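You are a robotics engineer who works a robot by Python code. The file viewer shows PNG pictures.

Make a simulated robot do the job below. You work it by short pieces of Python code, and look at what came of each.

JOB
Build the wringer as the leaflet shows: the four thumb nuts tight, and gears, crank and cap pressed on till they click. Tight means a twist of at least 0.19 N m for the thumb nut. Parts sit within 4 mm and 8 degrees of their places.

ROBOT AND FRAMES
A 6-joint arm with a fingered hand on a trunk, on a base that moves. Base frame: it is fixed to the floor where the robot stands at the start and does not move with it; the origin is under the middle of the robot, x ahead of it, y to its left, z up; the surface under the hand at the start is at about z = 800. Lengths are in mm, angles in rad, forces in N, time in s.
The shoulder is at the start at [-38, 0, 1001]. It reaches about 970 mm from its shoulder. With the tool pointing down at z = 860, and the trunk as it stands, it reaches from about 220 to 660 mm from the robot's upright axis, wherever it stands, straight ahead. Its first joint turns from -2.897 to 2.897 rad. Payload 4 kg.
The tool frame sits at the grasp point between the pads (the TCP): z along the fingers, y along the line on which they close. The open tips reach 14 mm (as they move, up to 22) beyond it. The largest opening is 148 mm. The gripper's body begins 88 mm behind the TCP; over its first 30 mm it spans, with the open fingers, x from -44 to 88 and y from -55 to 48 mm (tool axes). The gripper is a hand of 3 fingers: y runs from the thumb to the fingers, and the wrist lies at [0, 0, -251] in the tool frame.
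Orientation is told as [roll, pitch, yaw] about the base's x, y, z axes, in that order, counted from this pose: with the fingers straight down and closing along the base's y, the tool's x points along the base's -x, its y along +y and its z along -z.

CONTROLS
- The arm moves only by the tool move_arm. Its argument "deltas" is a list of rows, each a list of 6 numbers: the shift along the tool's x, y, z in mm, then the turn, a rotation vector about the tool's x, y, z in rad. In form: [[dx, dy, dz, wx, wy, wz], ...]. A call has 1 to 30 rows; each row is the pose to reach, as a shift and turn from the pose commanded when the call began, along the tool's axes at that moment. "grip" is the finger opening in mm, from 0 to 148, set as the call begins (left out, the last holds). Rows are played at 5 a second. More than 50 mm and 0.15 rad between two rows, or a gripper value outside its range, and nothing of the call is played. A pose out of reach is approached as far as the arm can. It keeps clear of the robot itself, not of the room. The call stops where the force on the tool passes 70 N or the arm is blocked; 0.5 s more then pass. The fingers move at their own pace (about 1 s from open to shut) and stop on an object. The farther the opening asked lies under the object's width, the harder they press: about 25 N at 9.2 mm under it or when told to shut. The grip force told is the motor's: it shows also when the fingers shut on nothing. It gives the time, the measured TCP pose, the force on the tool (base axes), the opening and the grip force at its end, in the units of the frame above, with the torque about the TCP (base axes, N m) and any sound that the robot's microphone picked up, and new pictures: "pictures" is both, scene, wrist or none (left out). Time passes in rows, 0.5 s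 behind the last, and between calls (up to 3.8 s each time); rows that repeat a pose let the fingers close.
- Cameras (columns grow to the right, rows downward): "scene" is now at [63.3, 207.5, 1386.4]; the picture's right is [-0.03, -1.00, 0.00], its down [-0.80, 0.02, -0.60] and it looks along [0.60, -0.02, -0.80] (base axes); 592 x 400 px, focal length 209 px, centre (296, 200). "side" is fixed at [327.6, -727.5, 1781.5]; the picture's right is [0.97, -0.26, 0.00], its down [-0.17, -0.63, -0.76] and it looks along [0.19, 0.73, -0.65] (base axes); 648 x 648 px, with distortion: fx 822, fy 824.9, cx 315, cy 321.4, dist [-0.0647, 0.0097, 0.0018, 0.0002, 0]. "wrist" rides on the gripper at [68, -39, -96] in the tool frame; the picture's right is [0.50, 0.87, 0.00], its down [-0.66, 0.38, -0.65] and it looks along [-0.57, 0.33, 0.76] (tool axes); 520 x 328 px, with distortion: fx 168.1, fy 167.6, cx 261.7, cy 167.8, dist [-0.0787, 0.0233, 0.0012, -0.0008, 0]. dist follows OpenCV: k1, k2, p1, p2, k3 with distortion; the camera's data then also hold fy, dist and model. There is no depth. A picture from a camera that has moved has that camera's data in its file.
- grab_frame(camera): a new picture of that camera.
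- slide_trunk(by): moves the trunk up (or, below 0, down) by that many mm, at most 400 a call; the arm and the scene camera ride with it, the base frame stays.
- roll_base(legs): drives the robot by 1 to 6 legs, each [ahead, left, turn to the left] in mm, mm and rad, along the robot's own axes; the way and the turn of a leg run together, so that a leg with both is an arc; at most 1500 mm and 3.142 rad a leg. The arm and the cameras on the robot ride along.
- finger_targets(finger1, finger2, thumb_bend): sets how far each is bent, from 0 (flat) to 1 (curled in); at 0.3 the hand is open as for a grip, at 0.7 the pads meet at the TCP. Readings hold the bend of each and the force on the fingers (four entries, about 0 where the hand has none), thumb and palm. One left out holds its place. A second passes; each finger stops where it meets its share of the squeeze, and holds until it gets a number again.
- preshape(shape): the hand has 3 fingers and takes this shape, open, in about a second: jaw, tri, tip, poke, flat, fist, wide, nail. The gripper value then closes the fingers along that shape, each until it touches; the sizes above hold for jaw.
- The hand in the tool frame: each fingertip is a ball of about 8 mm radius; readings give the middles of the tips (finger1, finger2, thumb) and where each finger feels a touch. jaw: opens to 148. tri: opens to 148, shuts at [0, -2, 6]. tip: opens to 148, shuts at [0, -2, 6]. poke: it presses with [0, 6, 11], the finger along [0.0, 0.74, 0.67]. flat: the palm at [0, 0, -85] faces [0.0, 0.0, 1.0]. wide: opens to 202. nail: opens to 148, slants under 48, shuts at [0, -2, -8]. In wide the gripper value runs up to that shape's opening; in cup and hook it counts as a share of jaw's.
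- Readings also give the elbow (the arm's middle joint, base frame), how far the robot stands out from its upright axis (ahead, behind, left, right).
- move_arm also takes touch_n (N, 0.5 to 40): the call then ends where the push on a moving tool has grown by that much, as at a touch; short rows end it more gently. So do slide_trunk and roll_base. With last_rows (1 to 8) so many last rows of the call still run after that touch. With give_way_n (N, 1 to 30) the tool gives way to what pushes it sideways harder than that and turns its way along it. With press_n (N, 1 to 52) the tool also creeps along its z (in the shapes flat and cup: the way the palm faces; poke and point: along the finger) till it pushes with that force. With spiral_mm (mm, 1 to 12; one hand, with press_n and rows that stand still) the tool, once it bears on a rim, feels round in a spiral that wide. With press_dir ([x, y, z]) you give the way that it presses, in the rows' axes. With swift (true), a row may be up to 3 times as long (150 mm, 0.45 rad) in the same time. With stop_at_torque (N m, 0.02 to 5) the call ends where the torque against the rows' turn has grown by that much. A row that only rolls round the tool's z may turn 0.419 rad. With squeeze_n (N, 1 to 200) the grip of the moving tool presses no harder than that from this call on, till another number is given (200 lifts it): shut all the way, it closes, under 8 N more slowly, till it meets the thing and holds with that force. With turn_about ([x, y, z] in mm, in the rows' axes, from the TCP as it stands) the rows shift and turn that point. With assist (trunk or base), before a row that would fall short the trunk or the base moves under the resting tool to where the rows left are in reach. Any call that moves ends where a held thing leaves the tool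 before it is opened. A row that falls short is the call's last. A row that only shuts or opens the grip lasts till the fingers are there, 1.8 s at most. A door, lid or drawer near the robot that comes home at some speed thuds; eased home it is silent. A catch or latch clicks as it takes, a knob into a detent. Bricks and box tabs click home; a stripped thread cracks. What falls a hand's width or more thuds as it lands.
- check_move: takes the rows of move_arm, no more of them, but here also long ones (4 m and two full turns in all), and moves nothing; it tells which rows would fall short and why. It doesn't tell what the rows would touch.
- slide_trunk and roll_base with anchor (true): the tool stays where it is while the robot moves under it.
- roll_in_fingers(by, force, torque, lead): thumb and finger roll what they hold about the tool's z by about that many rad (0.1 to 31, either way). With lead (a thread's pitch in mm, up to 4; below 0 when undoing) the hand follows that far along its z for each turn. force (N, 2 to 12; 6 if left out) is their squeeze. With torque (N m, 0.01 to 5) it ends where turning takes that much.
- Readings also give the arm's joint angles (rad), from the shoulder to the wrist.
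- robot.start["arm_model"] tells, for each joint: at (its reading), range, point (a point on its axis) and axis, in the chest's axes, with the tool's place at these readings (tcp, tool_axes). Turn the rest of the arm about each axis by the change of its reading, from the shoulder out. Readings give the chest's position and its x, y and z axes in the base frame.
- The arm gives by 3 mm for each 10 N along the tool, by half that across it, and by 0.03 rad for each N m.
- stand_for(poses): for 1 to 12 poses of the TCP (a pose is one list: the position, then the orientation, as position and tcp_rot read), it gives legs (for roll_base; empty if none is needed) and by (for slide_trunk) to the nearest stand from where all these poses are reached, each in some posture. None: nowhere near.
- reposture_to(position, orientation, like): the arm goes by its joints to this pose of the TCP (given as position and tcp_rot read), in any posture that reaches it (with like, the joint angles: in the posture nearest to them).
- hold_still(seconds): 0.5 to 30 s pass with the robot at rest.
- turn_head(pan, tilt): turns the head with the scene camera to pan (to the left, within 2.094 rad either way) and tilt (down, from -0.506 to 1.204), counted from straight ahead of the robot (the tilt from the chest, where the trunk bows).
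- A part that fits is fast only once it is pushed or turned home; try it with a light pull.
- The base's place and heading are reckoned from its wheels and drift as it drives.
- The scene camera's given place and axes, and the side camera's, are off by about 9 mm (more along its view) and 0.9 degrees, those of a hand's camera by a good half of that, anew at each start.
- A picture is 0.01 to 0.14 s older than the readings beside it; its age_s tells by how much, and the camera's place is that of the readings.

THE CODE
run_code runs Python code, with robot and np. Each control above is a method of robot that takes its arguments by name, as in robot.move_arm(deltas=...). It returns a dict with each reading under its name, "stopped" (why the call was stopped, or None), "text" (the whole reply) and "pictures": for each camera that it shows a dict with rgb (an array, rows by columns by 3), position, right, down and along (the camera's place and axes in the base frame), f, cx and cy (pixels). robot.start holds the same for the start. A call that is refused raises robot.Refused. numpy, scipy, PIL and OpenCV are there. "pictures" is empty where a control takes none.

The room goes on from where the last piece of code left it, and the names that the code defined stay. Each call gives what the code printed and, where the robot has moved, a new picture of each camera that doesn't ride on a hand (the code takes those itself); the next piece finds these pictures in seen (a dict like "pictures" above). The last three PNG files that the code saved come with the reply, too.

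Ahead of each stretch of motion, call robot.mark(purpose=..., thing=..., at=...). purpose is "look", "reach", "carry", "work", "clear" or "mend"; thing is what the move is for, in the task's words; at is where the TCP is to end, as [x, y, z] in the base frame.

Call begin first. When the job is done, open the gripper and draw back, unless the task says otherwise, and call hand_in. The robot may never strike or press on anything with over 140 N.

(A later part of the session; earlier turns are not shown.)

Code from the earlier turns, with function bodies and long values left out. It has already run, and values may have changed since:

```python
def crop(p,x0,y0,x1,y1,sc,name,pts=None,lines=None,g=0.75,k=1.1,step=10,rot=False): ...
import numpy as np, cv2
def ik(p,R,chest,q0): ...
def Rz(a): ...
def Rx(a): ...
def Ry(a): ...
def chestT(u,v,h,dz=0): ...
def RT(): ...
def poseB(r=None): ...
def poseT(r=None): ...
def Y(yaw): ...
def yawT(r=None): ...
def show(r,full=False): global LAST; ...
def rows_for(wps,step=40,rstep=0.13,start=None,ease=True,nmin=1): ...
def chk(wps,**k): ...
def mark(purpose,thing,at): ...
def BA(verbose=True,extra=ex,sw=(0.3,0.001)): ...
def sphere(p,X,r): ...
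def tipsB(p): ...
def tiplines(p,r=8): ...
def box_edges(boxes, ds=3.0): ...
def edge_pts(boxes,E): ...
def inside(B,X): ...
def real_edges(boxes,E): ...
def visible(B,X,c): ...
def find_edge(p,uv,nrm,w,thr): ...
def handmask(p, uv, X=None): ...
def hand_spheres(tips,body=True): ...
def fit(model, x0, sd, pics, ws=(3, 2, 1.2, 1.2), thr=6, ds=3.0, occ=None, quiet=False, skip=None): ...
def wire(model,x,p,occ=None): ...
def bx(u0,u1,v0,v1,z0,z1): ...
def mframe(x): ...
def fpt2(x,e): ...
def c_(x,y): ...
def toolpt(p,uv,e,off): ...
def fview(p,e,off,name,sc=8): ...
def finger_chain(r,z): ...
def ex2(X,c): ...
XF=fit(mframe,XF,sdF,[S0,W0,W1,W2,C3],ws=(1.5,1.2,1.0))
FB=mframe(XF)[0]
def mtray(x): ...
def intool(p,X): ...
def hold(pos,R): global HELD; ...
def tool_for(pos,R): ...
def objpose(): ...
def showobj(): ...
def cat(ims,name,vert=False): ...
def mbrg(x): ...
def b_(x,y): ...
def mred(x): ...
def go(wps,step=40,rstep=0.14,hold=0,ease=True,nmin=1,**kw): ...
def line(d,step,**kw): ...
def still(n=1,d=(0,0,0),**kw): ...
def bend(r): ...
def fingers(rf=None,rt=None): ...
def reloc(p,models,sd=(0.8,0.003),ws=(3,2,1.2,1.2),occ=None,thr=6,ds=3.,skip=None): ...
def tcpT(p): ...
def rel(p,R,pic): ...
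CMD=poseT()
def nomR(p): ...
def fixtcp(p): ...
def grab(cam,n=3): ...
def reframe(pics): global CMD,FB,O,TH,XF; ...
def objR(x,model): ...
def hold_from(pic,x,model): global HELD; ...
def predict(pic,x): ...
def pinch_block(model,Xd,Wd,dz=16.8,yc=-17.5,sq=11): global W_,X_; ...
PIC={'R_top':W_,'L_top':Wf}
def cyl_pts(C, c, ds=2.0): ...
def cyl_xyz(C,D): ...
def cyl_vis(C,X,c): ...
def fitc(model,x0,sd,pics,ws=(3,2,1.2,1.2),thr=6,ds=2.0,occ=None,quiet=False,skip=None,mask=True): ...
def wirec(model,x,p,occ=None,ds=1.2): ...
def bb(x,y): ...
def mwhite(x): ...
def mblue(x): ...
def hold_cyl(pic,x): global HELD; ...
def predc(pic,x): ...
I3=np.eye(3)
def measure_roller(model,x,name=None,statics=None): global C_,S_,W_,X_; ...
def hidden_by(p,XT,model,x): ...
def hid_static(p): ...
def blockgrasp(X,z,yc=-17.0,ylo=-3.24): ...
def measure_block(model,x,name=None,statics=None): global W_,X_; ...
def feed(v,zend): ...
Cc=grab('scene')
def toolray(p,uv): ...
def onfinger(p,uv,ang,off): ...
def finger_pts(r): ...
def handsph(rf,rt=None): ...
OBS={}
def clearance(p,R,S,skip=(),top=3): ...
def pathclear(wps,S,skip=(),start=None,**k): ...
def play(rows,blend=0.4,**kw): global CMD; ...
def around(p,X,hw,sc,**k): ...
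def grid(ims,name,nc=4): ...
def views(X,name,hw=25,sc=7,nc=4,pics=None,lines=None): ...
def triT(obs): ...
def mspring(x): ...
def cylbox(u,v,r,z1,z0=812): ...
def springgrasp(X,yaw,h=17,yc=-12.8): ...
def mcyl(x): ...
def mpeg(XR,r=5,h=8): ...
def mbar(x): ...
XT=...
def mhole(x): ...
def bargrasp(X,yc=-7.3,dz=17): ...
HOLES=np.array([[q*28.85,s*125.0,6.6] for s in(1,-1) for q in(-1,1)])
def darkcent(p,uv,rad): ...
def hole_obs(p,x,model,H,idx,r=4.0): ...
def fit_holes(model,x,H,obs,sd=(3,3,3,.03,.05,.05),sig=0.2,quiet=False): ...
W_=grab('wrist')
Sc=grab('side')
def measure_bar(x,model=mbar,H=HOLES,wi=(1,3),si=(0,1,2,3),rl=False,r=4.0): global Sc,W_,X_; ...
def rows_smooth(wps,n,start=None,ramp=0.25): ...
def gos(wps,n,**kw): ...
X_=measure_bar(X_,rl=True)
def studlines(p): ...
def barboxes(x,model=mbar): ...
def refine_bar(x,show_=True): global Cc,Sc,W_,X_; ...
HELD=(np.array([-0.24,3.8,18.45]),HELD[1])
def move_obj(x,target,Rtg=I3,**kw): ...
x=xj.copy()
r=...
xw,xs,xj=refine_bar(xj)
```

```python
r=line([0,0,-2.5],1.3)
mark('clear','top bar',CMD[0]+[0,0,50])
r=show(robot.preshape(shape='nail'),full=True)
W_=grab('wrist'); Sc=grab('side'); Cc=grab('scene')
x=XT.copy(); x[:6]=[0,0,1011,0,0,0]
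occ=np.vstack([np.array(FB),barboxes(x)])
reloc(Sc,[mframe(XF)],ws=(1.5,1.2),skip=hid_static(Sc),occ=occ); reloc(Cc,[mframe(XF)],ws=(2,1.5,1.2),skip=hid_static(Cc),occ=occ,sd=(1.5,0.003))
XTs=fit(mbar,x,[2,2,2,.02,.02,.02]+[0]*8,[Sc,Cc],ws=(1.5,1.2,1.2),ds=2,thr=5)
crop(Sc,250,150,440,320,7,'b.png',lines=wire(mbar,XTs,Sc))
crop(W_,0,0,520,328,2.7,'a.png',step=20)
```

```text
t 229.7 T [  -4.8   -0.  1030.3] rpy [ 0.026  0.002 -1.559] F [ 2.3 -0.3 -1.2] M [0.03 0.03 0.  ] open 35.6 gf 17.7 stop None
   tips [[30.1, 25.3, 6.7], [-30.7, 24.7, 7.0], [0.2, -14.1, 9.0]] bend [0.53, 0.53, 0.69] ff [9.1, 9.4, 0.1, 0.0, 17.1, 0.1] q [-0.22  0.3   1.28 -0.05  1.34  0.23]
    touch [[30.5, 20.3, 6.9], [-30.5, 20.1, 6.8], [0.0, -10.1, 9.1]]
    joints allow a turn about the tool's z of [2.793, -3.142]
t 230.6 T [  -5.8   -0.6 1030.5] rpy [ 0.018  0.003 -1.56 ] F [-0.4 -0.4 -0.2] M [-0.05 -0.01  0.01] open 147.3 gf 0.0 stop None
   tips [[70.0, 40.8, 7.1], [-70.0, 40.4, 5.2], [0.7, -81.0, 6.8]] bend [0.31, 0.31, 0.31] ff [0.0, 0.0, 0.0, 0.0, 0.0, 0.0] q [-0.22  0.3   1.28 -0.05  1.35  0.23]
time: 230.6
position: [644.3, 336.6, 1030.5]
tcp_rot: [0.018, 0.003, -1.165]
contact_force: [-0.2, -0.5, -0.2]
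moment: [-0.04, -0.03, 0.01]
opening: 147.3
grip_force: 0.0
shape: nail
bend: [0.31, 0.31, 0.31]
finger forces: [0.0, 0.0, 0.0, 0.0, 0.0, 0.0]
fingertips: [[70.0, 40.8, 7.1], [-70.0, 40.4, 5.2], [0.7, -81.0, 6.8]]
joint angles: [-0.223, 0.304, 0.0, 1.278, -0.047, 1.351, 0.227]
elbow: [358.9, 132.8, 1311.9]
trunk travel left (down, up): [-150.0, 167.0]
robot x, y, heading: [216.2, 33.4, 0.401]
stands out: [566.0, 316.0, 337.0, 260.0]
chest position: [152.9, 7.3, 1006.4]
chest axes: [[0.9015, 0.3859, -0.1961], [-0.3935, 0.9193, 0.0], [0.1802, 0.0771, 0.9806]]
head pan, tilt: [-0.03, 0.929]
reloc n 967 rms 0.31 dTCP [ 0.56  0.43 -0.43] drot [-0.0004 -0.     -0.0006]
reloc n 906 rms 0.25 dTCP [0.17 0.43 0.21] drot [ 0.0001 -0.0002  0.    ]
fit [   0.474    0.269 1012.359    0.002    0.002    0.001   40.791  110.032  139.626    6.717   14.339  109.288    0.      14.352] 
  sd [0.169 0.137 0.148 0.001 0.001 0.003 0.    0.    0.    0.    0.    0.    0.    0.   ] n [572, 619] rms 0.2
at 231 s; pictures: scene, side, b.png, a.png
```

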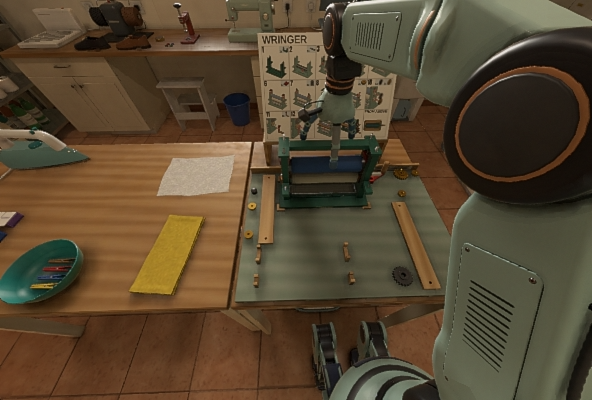

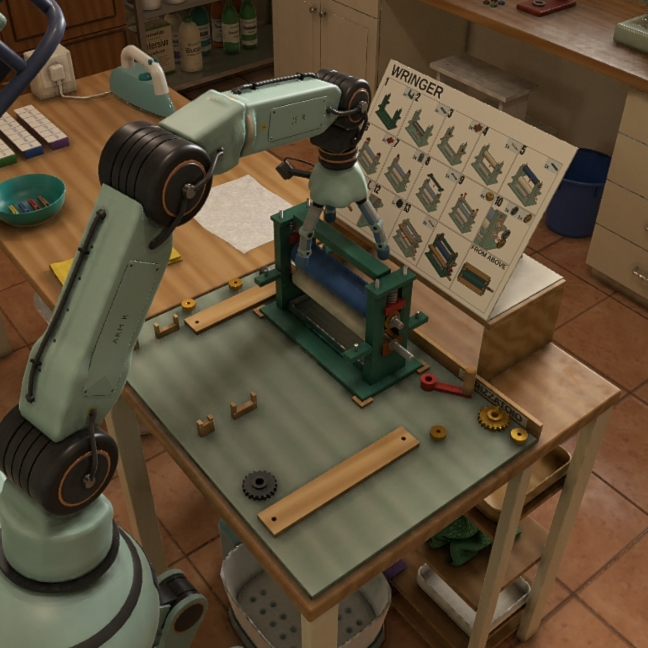

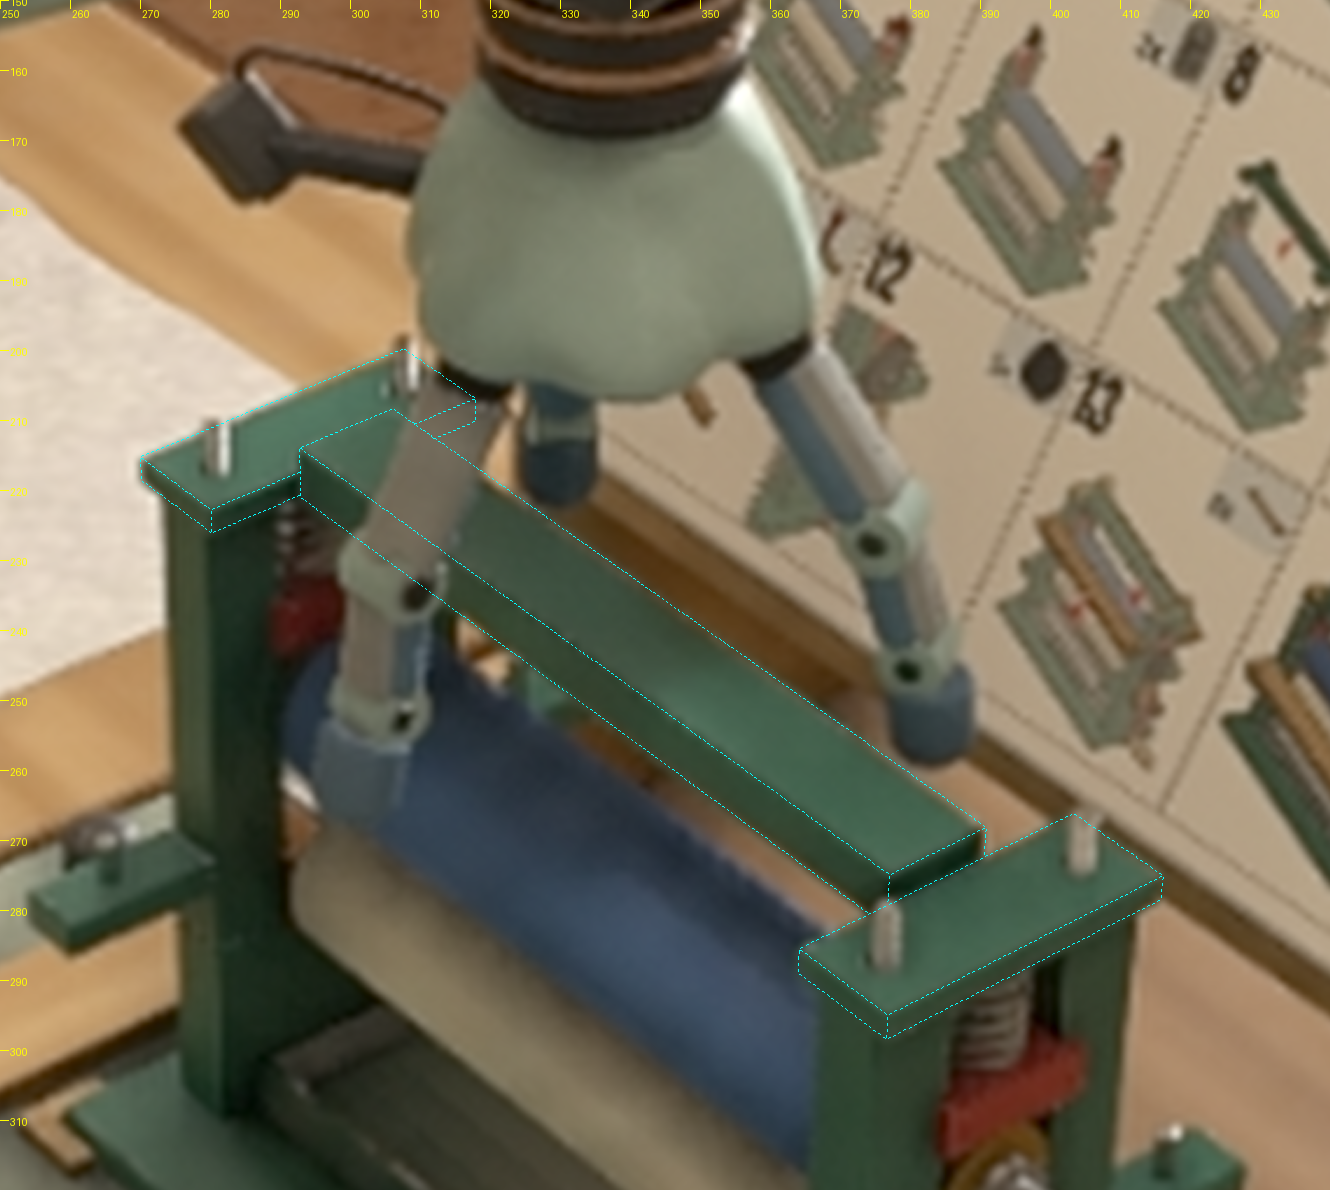

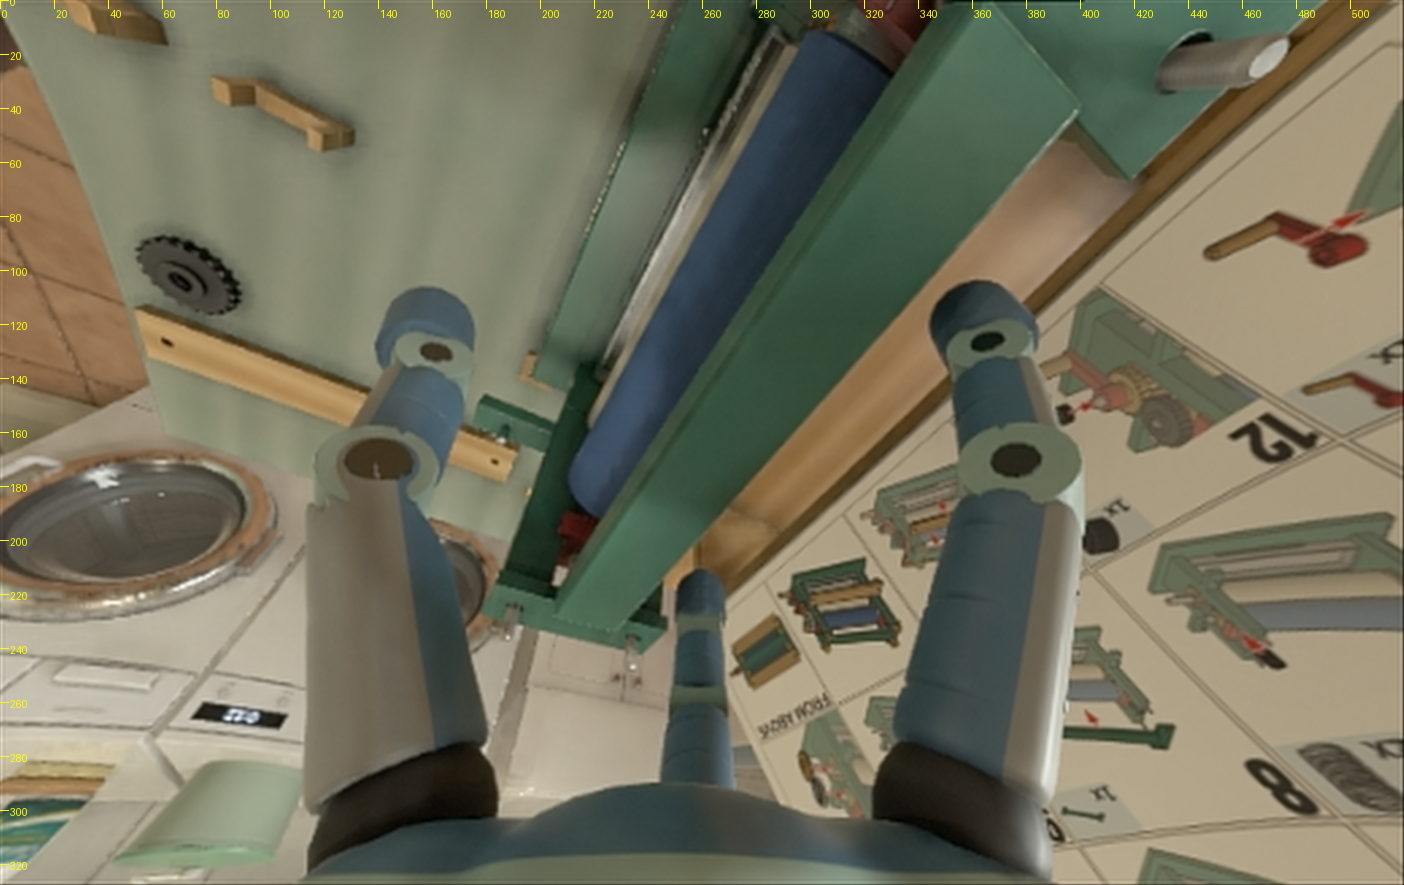

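```python
PIC['bar_seated']=W_
for i,b in enumerate(barboxes(XTs)): OBS['top%d'%i]=np.r_[b[:3]+1.5,b[3:]-1.5]
def mnut(x): return mspring(x)
XN2=np.array([-62.5,240.1,812,0,0,0,13,10.8,3.05])
Rg=Y(-1.05); pg=np.array([XN2[0],XN2[1],826.])
p0,R_0=CMD
wps1=[(p0+[0,0,35],R_0)]
wps=[(p0+[-2,3,38],R_0),(np.array([-50,100,1085.]),Y(-1.35)),(np.array([-66,215,1050.]),Y(-1.1)),(pg+[0,0,130],Rg),(pg+[0,0,42],Rg)]
print(pathclear(wps,handsph(82),step=38),pathclear(wps,handsph(50),step=38))
mark('reach','thumb nut',pg)
r=line([0,0,24],12)
r=go(wps[1:],step=38,grip=38)
Wd=grab('wrist'); PIC['n2_hover']=Wd
XN=fitc(mnut,XN2,[4,4,0,0,0,0,0,0,0],[Wd],ws=(5,3,2,1.2),ds=1,thr=4); print(intool(Wd,XN[:3]))
crop(Wd,130,70,390,250,5,'a.png',lines=wirec(mnut,XN,Wd)+tiplines(Wd))
Sc=grab('side'); crop(Sc,190,200,290,310,10,'b.png')
```

```text
(13, [(20.8, 'top0', [-5.0, 1.0, 1053.0]), (29.2, 'top2', [-66.0, 208.0, 1056.0]), (31.2, 'stud11', [-62.0, 174.0, 1072.0])], (33.3, 'boardL', [-63.0, 240.0, 868.0])) (13, [(12.7, 'top0', [-5.0, 1.0, 1053.0]), (26.4, 'stud-11', [-62.0, 174.0, 1072.0]), (32.2, 'top0', [-11.0, 11.0, 1073.0])], (33.3, 'boardL', [-63.0, 240.0, 868.0]))
t 231.4 T [  -5.1   -0.4 1053.8] rpy [ 0.021  0.001 -1.56 ] F [-0.2  0.9 -0.5] M [-0.    0.02 -0.01] open 147.6 gf 0.0 stop None
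   tips [[70.5, 41.1, 6.3], [-71.2, 40.7, 5.8], [-0.6, -82.2, 5.8]] bend [0.3, 0.3, 0.3] ff [0.0, 0.1, 0.0, 0.0, 0.1, 0.0] q [-0.22  0.3   1.22 -0.05  1.42  0.22]
    joints allow a turn about the tool's z of [2.793, -3.142]
t 234.4 T [-64.  240.4 866.3] rpy [-0.003 -0.001 -1.052] F [-0.4 -0.4 -0.1] M [-0.01  0.    0.01] open 38.9 gf 0.0 stop None
   tips [[24.5, 13.8, -7.6], [-23.7, 13.5, -8.1], [0.1, -26.8, -8.2]] bend [0.64, 0.64, 0.53] ff [0.0, 0.1, 0.0, 0.0, 0.0, 0.0] q [-0.65  0.6   1.3  -0.13  1.09  0.19]
    joints allow a turn about the tool's z of [2.793, -3.142]
fit [-62.449 240.427 812.      0.      0.      0.     13.     10.8     3.05 ] 
  sd [0.097 0.093 0.    0.    0.    0.    0.    0.    0.   ] n [159] rms 0.28
[-2.00716619  1.39405766 54.86168764]
at 234 s; pictures: scene, side, a.png, b.png
```

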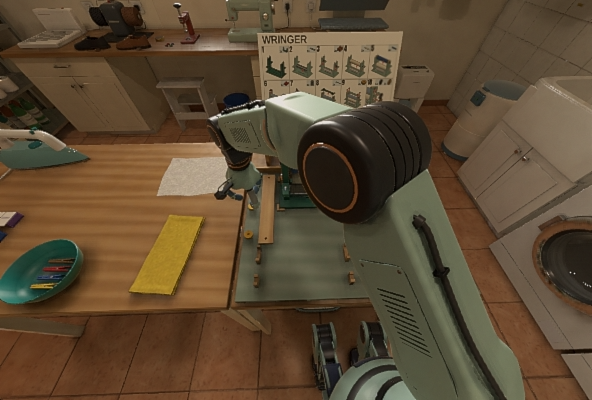

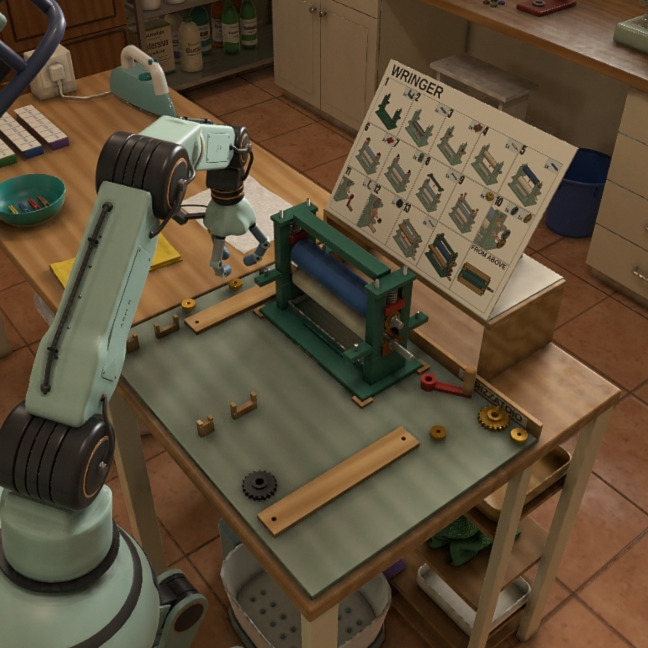

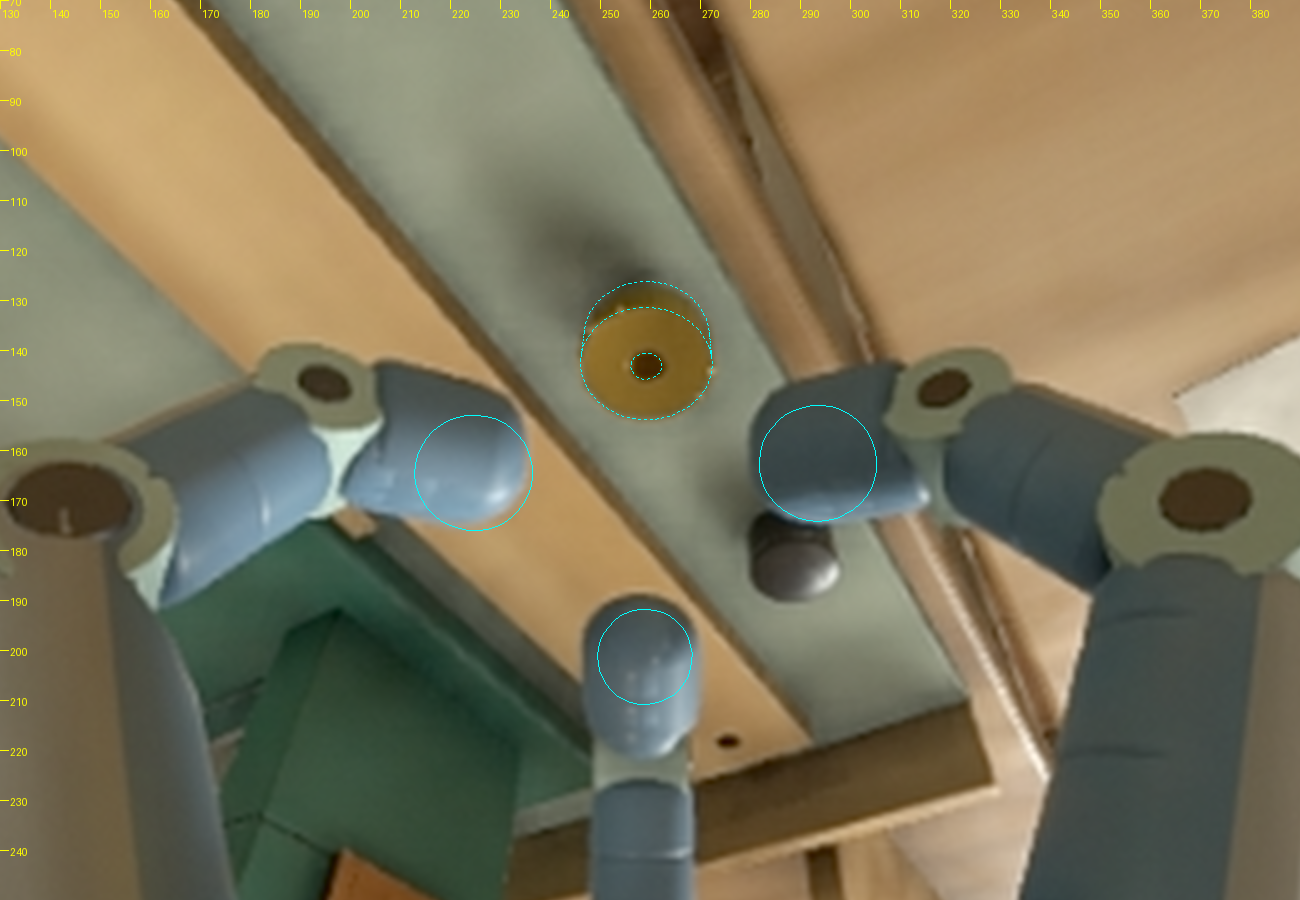

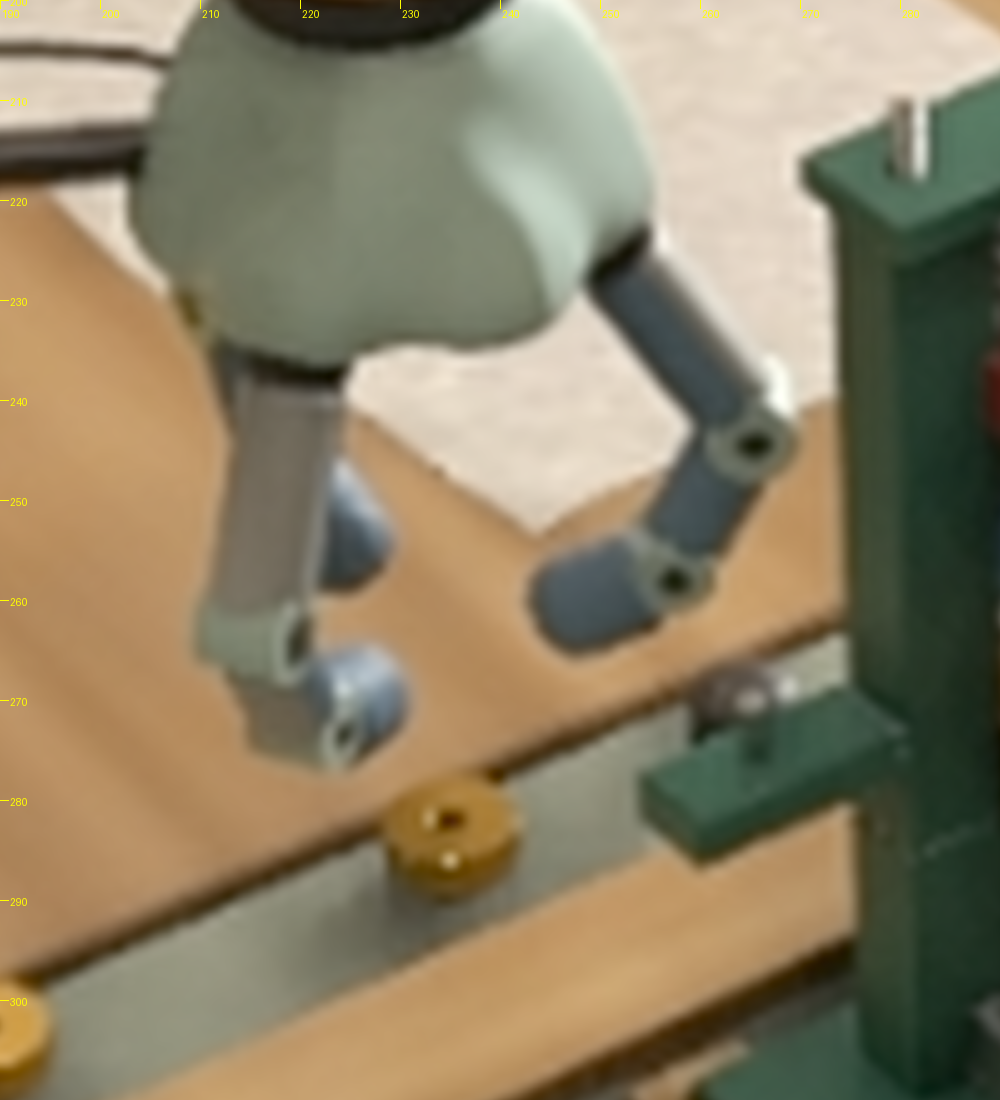

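```python
for uv in [(319,147.5),(371,169.5)]: print('f1',onfinger(Wd,uv,np.pi/6,8))
for uv in [(195,146.5),(144.5,170)]: print('th',onfinger(Wd,uv,-np.pi/2,8))
pg=np.array([XN[0],XN[1],818.5])
r=go([rel(pg+[0,0,20],Rg,Wd),rel(pg,Rg,Wd)],step=7,ease=False,touch_n=2.5)
W_=grab('wrist')
X_=fitc(mnut,XN,[3,3,1,0,0,0,0,0,0],[W_],ws=(4,3,2,1.2),ds=1,thr=4); print(intool(W_,X_[:3]))
crop(W_,180,100,340,240,7,'a.png',lines=wirec(mnut,X_,W_))
```

```text
f1 [ 47.4 -13.2]
f1 [ 63.6 -42.9]
th [ 48.8 -12.3]
th [ 63.4 -42.2]
t 236.7 T [-62.5 239.3 818.4] rpy [-0.001  0.006 -1.043] F [ 0.2  0.  -0.6] M [-0.   -0.01  0.01] open 38.5 gf 0.0 stop None
   tips [[24.5, 13.8, -7.6], [-23.7, 13.5, -8.1], [0.1, -26.8, -8.2]] bend [0.64, 0.64, 0.53] ff [0.0, 0.1, 0.0, 0.0, 0.0, 0.0] q [-0.63  0.65  1.34 -0.13  0.99  0.18]
    joints allow a turn about the tool's z of [2.793, -3.142]
fit [-61.771 239.707 811.749   0.      0.      0.     13.     10.8     3.05 ] 
  sd [0.325 0.187 0.41  0.    0.    0.    0.    0.    0.   ] n [160] rms 0.31
[-0.9617163   0.96937714  7.30258371]
at 237 s; pictures: scene, side, a.png
```

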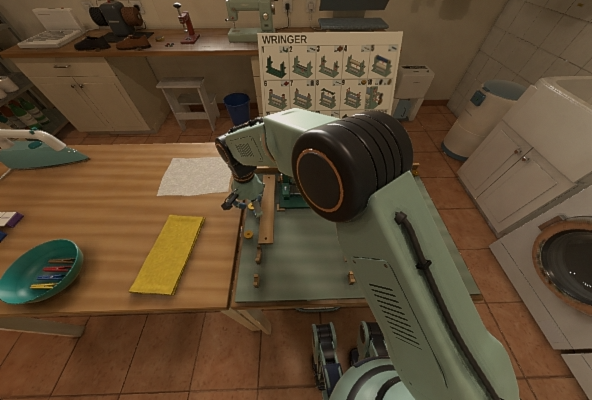

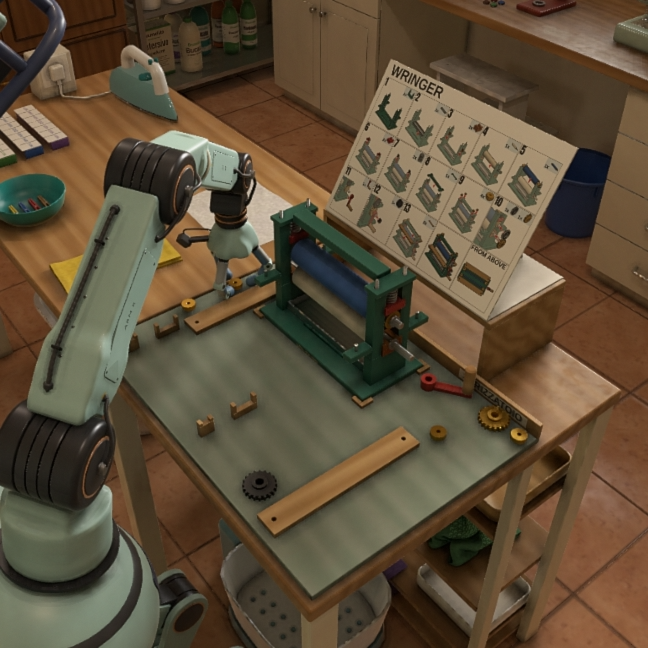

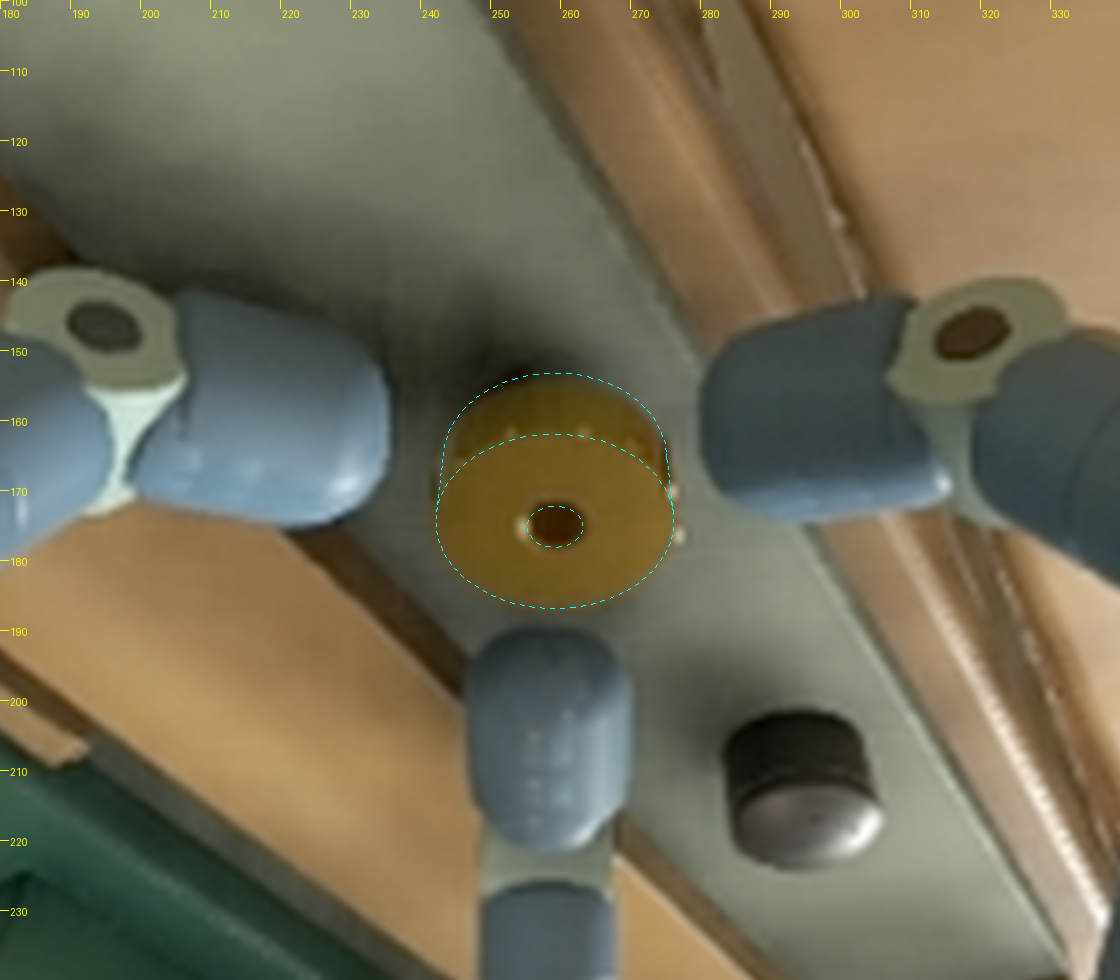

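```python
mark('mend','thumb nut',CMD[0]+[0,0,26])
r=line([0,0,26],13)
r=show(robot.preshape(shape='tip'))
mark('reach','thumb nut',[XN[0],XN[1],828])
r=still(1,grip=38)
Wd=grab('wrist')
XN=fitc(mnut,XN,[4,4,0,0,0,0,0,0,0],[Wd],ws=(4,3,2,1.2),ds=1,thr=4); print(intool(Wd,XN[:3]))
crop(Wd,130,70,390,250,5,'a.png',lines=wirec(mnut,XN,Wd)+tiplines(Wd))
```

```text
t 237.5 T [-61.2 239.2 845.6] rpy [ 0.001  0.008 -1.042] F [-0.3  0.  -0.5] M [-0.04  0.01  0.  ] open 38.5 gf 0.0 stop None
   tips [[24.5, 13.8, -7.6], [-23.7, 13.5, -8.1], [0.1, -26.8, -8.2]] bend [0.64, 0.64, 0.53] ff [0.0, 0.1, 0.0, 0.0, 0.0, 0.0] q [-0.64  0.62  1.33 -0.13  1.04  0.18]
    joints allow a turn about the tool's z of [2.793, -3.142]
t 238.4 T [-62.7 238.6 845.2] rpy [ 0.     0.006 -1.042] F [0.2 0.5 0.3] M [ 0.01 -0.01 -0.03] open 144.5 gf 0.1 stop None
   tips [[69.9, 41.3, 5.9], [-69.7, 41.4, 6.8], [-0.5, -81.1, 5.7]] bend [0.31, 0.3, 0.32] ff [0.0, 0.0, 0.0, 0.0, 0.1, 0.0] q [-0.64  0.62  1.33 -0.13  1.04  0.18]
t 240.9 T [-62.7 238.7 845.2] rpy [ 0.     0.006 -1.042] F [-0.2  0.6  0.2] M [ 0.02 -0.01  0.03] open 37.2 gf 0.1 stop None
   tips [[20.3, 11.3, 5.4], [-19.8, 11.9, 5.7], [0.4, -26.8, 4.1]] bend [0.62, 0.62, 0.59] ff [0.0, 0.0, 0.1, 0.0, 0.0, 0.1] q [-0.64  0.62  1.33 -0.13  1.04  0.18]
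    mean force [0.01, 0.04, -0.09]
    joints allow a turn about the tool's z of [2.793, -3.142]
fit [-60.502 240.023 812.      0.      0.      0.     13.     10.8     3.05 ] 
  sd [0.097 0.098 0.    0.    0.    0.    0.    0.    0.   ] n [125] rms 0.27
[-1.06401738  1.19815781 34.22898795]
at 241 s; pictures: scene, side, a.png
```

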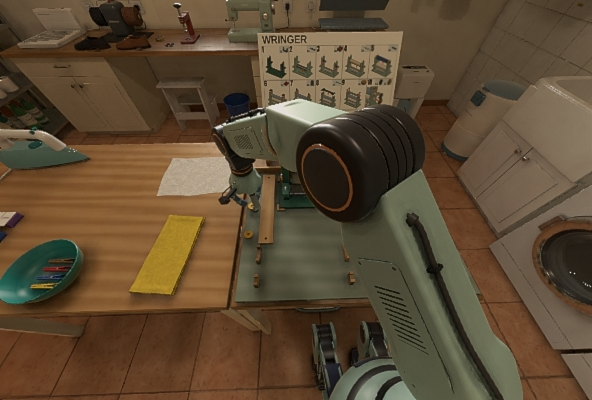

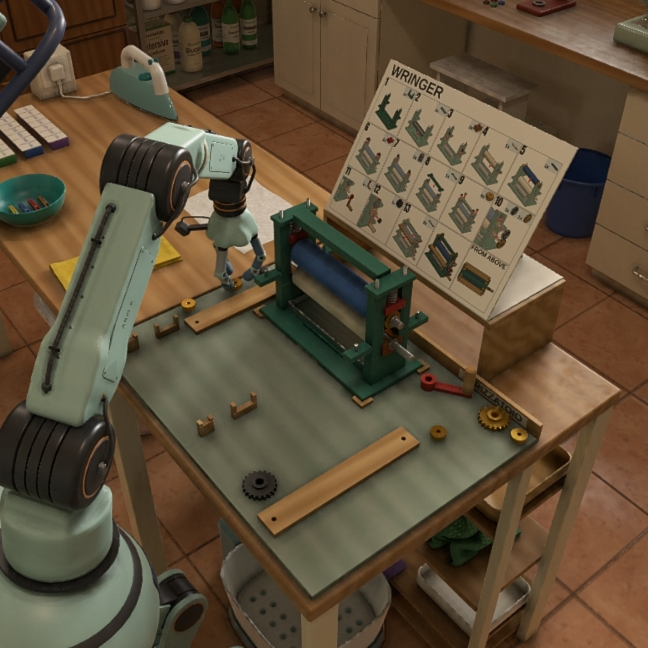

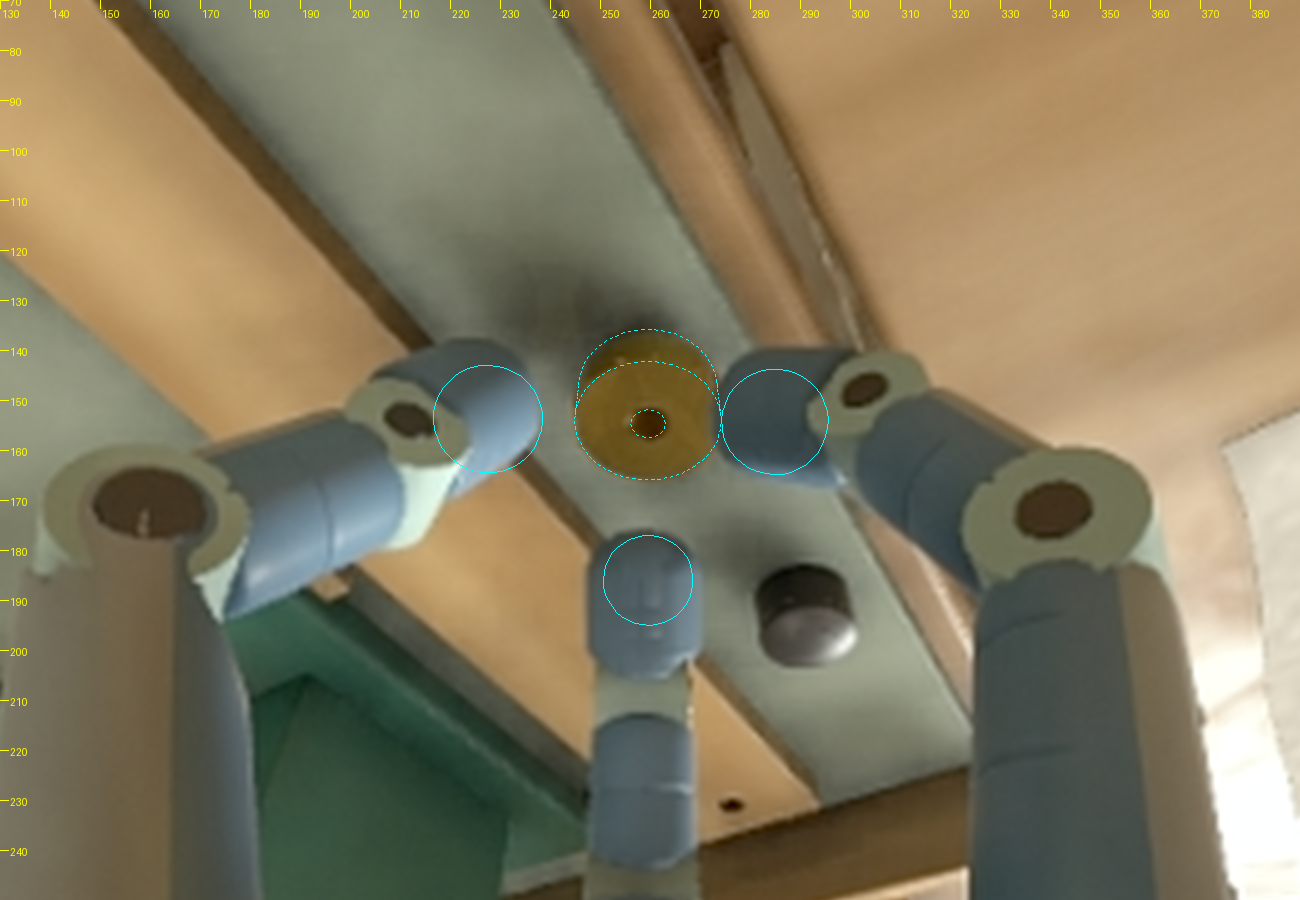

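```python
def nutgrasp(X,yaw,dz=16.0,yc=-2.2):
    R=Y(yaw); return np.array([X[0],X[1],X[2]+dz])-R@[0,yc,0],R
pg,Rg=nutgrasp(XN,-1.05,15.7)
r=go([rel(pg+[0,0,11],Rg,Wd),rel(pg,Rg,Wd)],step=3.7,ease=False,touch_n=2.5,grip=42)
W_=grab('wrist')
X_=fitc(mnut,XN,[3,3,1,0,0,0,0,0,0],[W_],ws=(4,3,2,1.2),ds=1,thr=4); print(intool(W_,X_[:3]))
crop(W_,180,100,340,240,7,'a.png',lines=wirec(mnut,X_,W_))
```

```text
t 242.5 T [-58.6 239.5 827. ] rpy [-0.004 -0.001 -1.053] F [-0.2  0.3  1.1] M [-0.01 -0.01 -0.01] open 42.7 gf 0.0 stop None
   tips [[24.8, 14.1, 6.3], [-25.1, 14.2, 5.7], [0.3, -28.2, 5.9]] bend [0.59, 0.59, 0.58] ff [0.0, 1.3, 0.1, 0.1, 0.0, 0.0] q [-0.64  0.66  1.32 -0.14  1.02  0.19]
    touch [None, [-24.3, 14.1, 14.6], None]
    joints allow a turn about the tool's z of [2.793, -3.142]
fit [-61.701 240.493 812.487   0.      0.      0.     13.     10.8     3.05 ] 
  sd [0.328 0.2   0.448 0.    0.    0.    0.    0.    0.   ] n [149] rms 0.31
[ 0.30243526 -2.38642088 14.89446478]
at 243 s; pictures: scene, side, a.png
```

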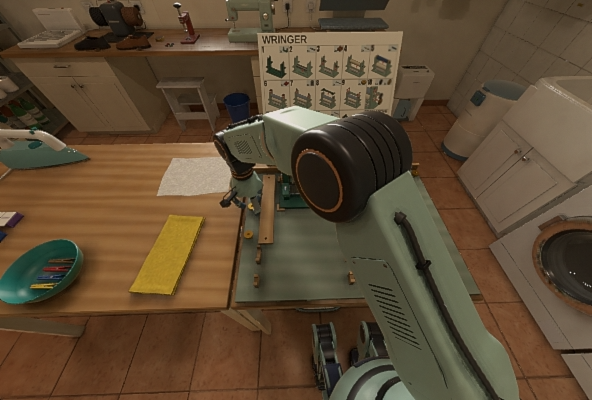

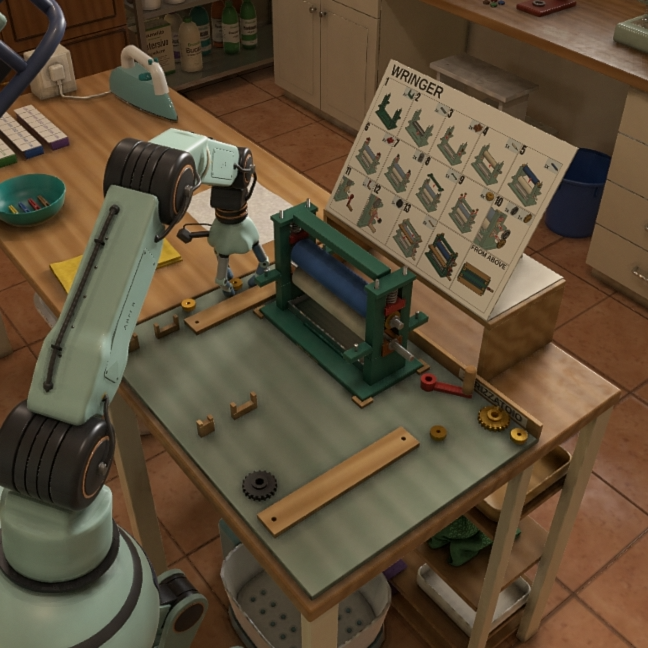

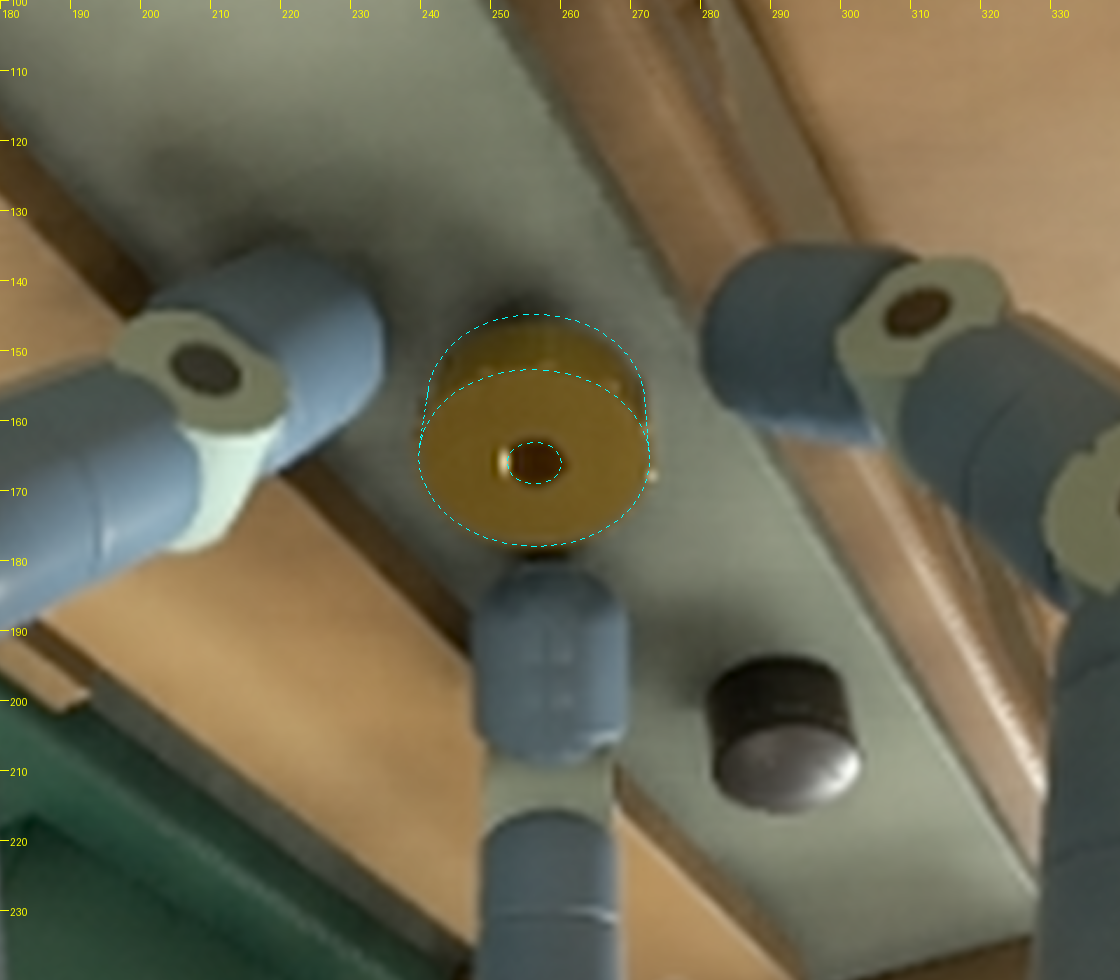

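```python
r=still(1,grip=8,squeeze_n=8)
W_=grab('wrist')
X_=fitc(mnut,X_,[3,3,1,0,.05,.05,0,0,0],[W_],ws=(4,3,2,1.2),ds=1,thr=4); print(intool(W_,X_[:3]))
crop(W_,180,100,340,240,7,'a.png',lines=wirec(mnut,X_,W_))
```

```text
t 243.6 T [-59.1 239.3 826.1] rpy [-0.004 -0.001 -1.053] F [ 0.9 -0.4  0.4] M [-0.01  0.01 -0.01] open 25.6 gf 6.0 stop None
   tips [[15.7, 9.6, 4.9], [-15.1, 7.8, 4.3], [-0.2, -18.6, 4.9]] bend [0.64, 0.66, 0.63] ff [4.9, 3.9, 0.0, 0.0, 5.0, 0.1] q [-0.64  0.66  1.32 -0.14  1.02  0.19]
    mean force [0.25, -0.12, 0.8]
    touch [[11.3, 6.7, 4.9], [-9.5, 5.0, 4.6], [0.4, -12.7, 4.3]]
    joints allow a turn about the tool's z of [2.793, -3.142]
fit [-58.038 239.667 810.362   0.     -0.031  -0.041  13.     10.8     3.05 ] 
  sd [0.775 0.51  0.907 0.    0.022 0.021 0.    0.    0.   ] n [80] rms 0.29
[-2.3204532   0.07155821 16.28695083]
at 244 s; pictures: scene, side, a.png
```

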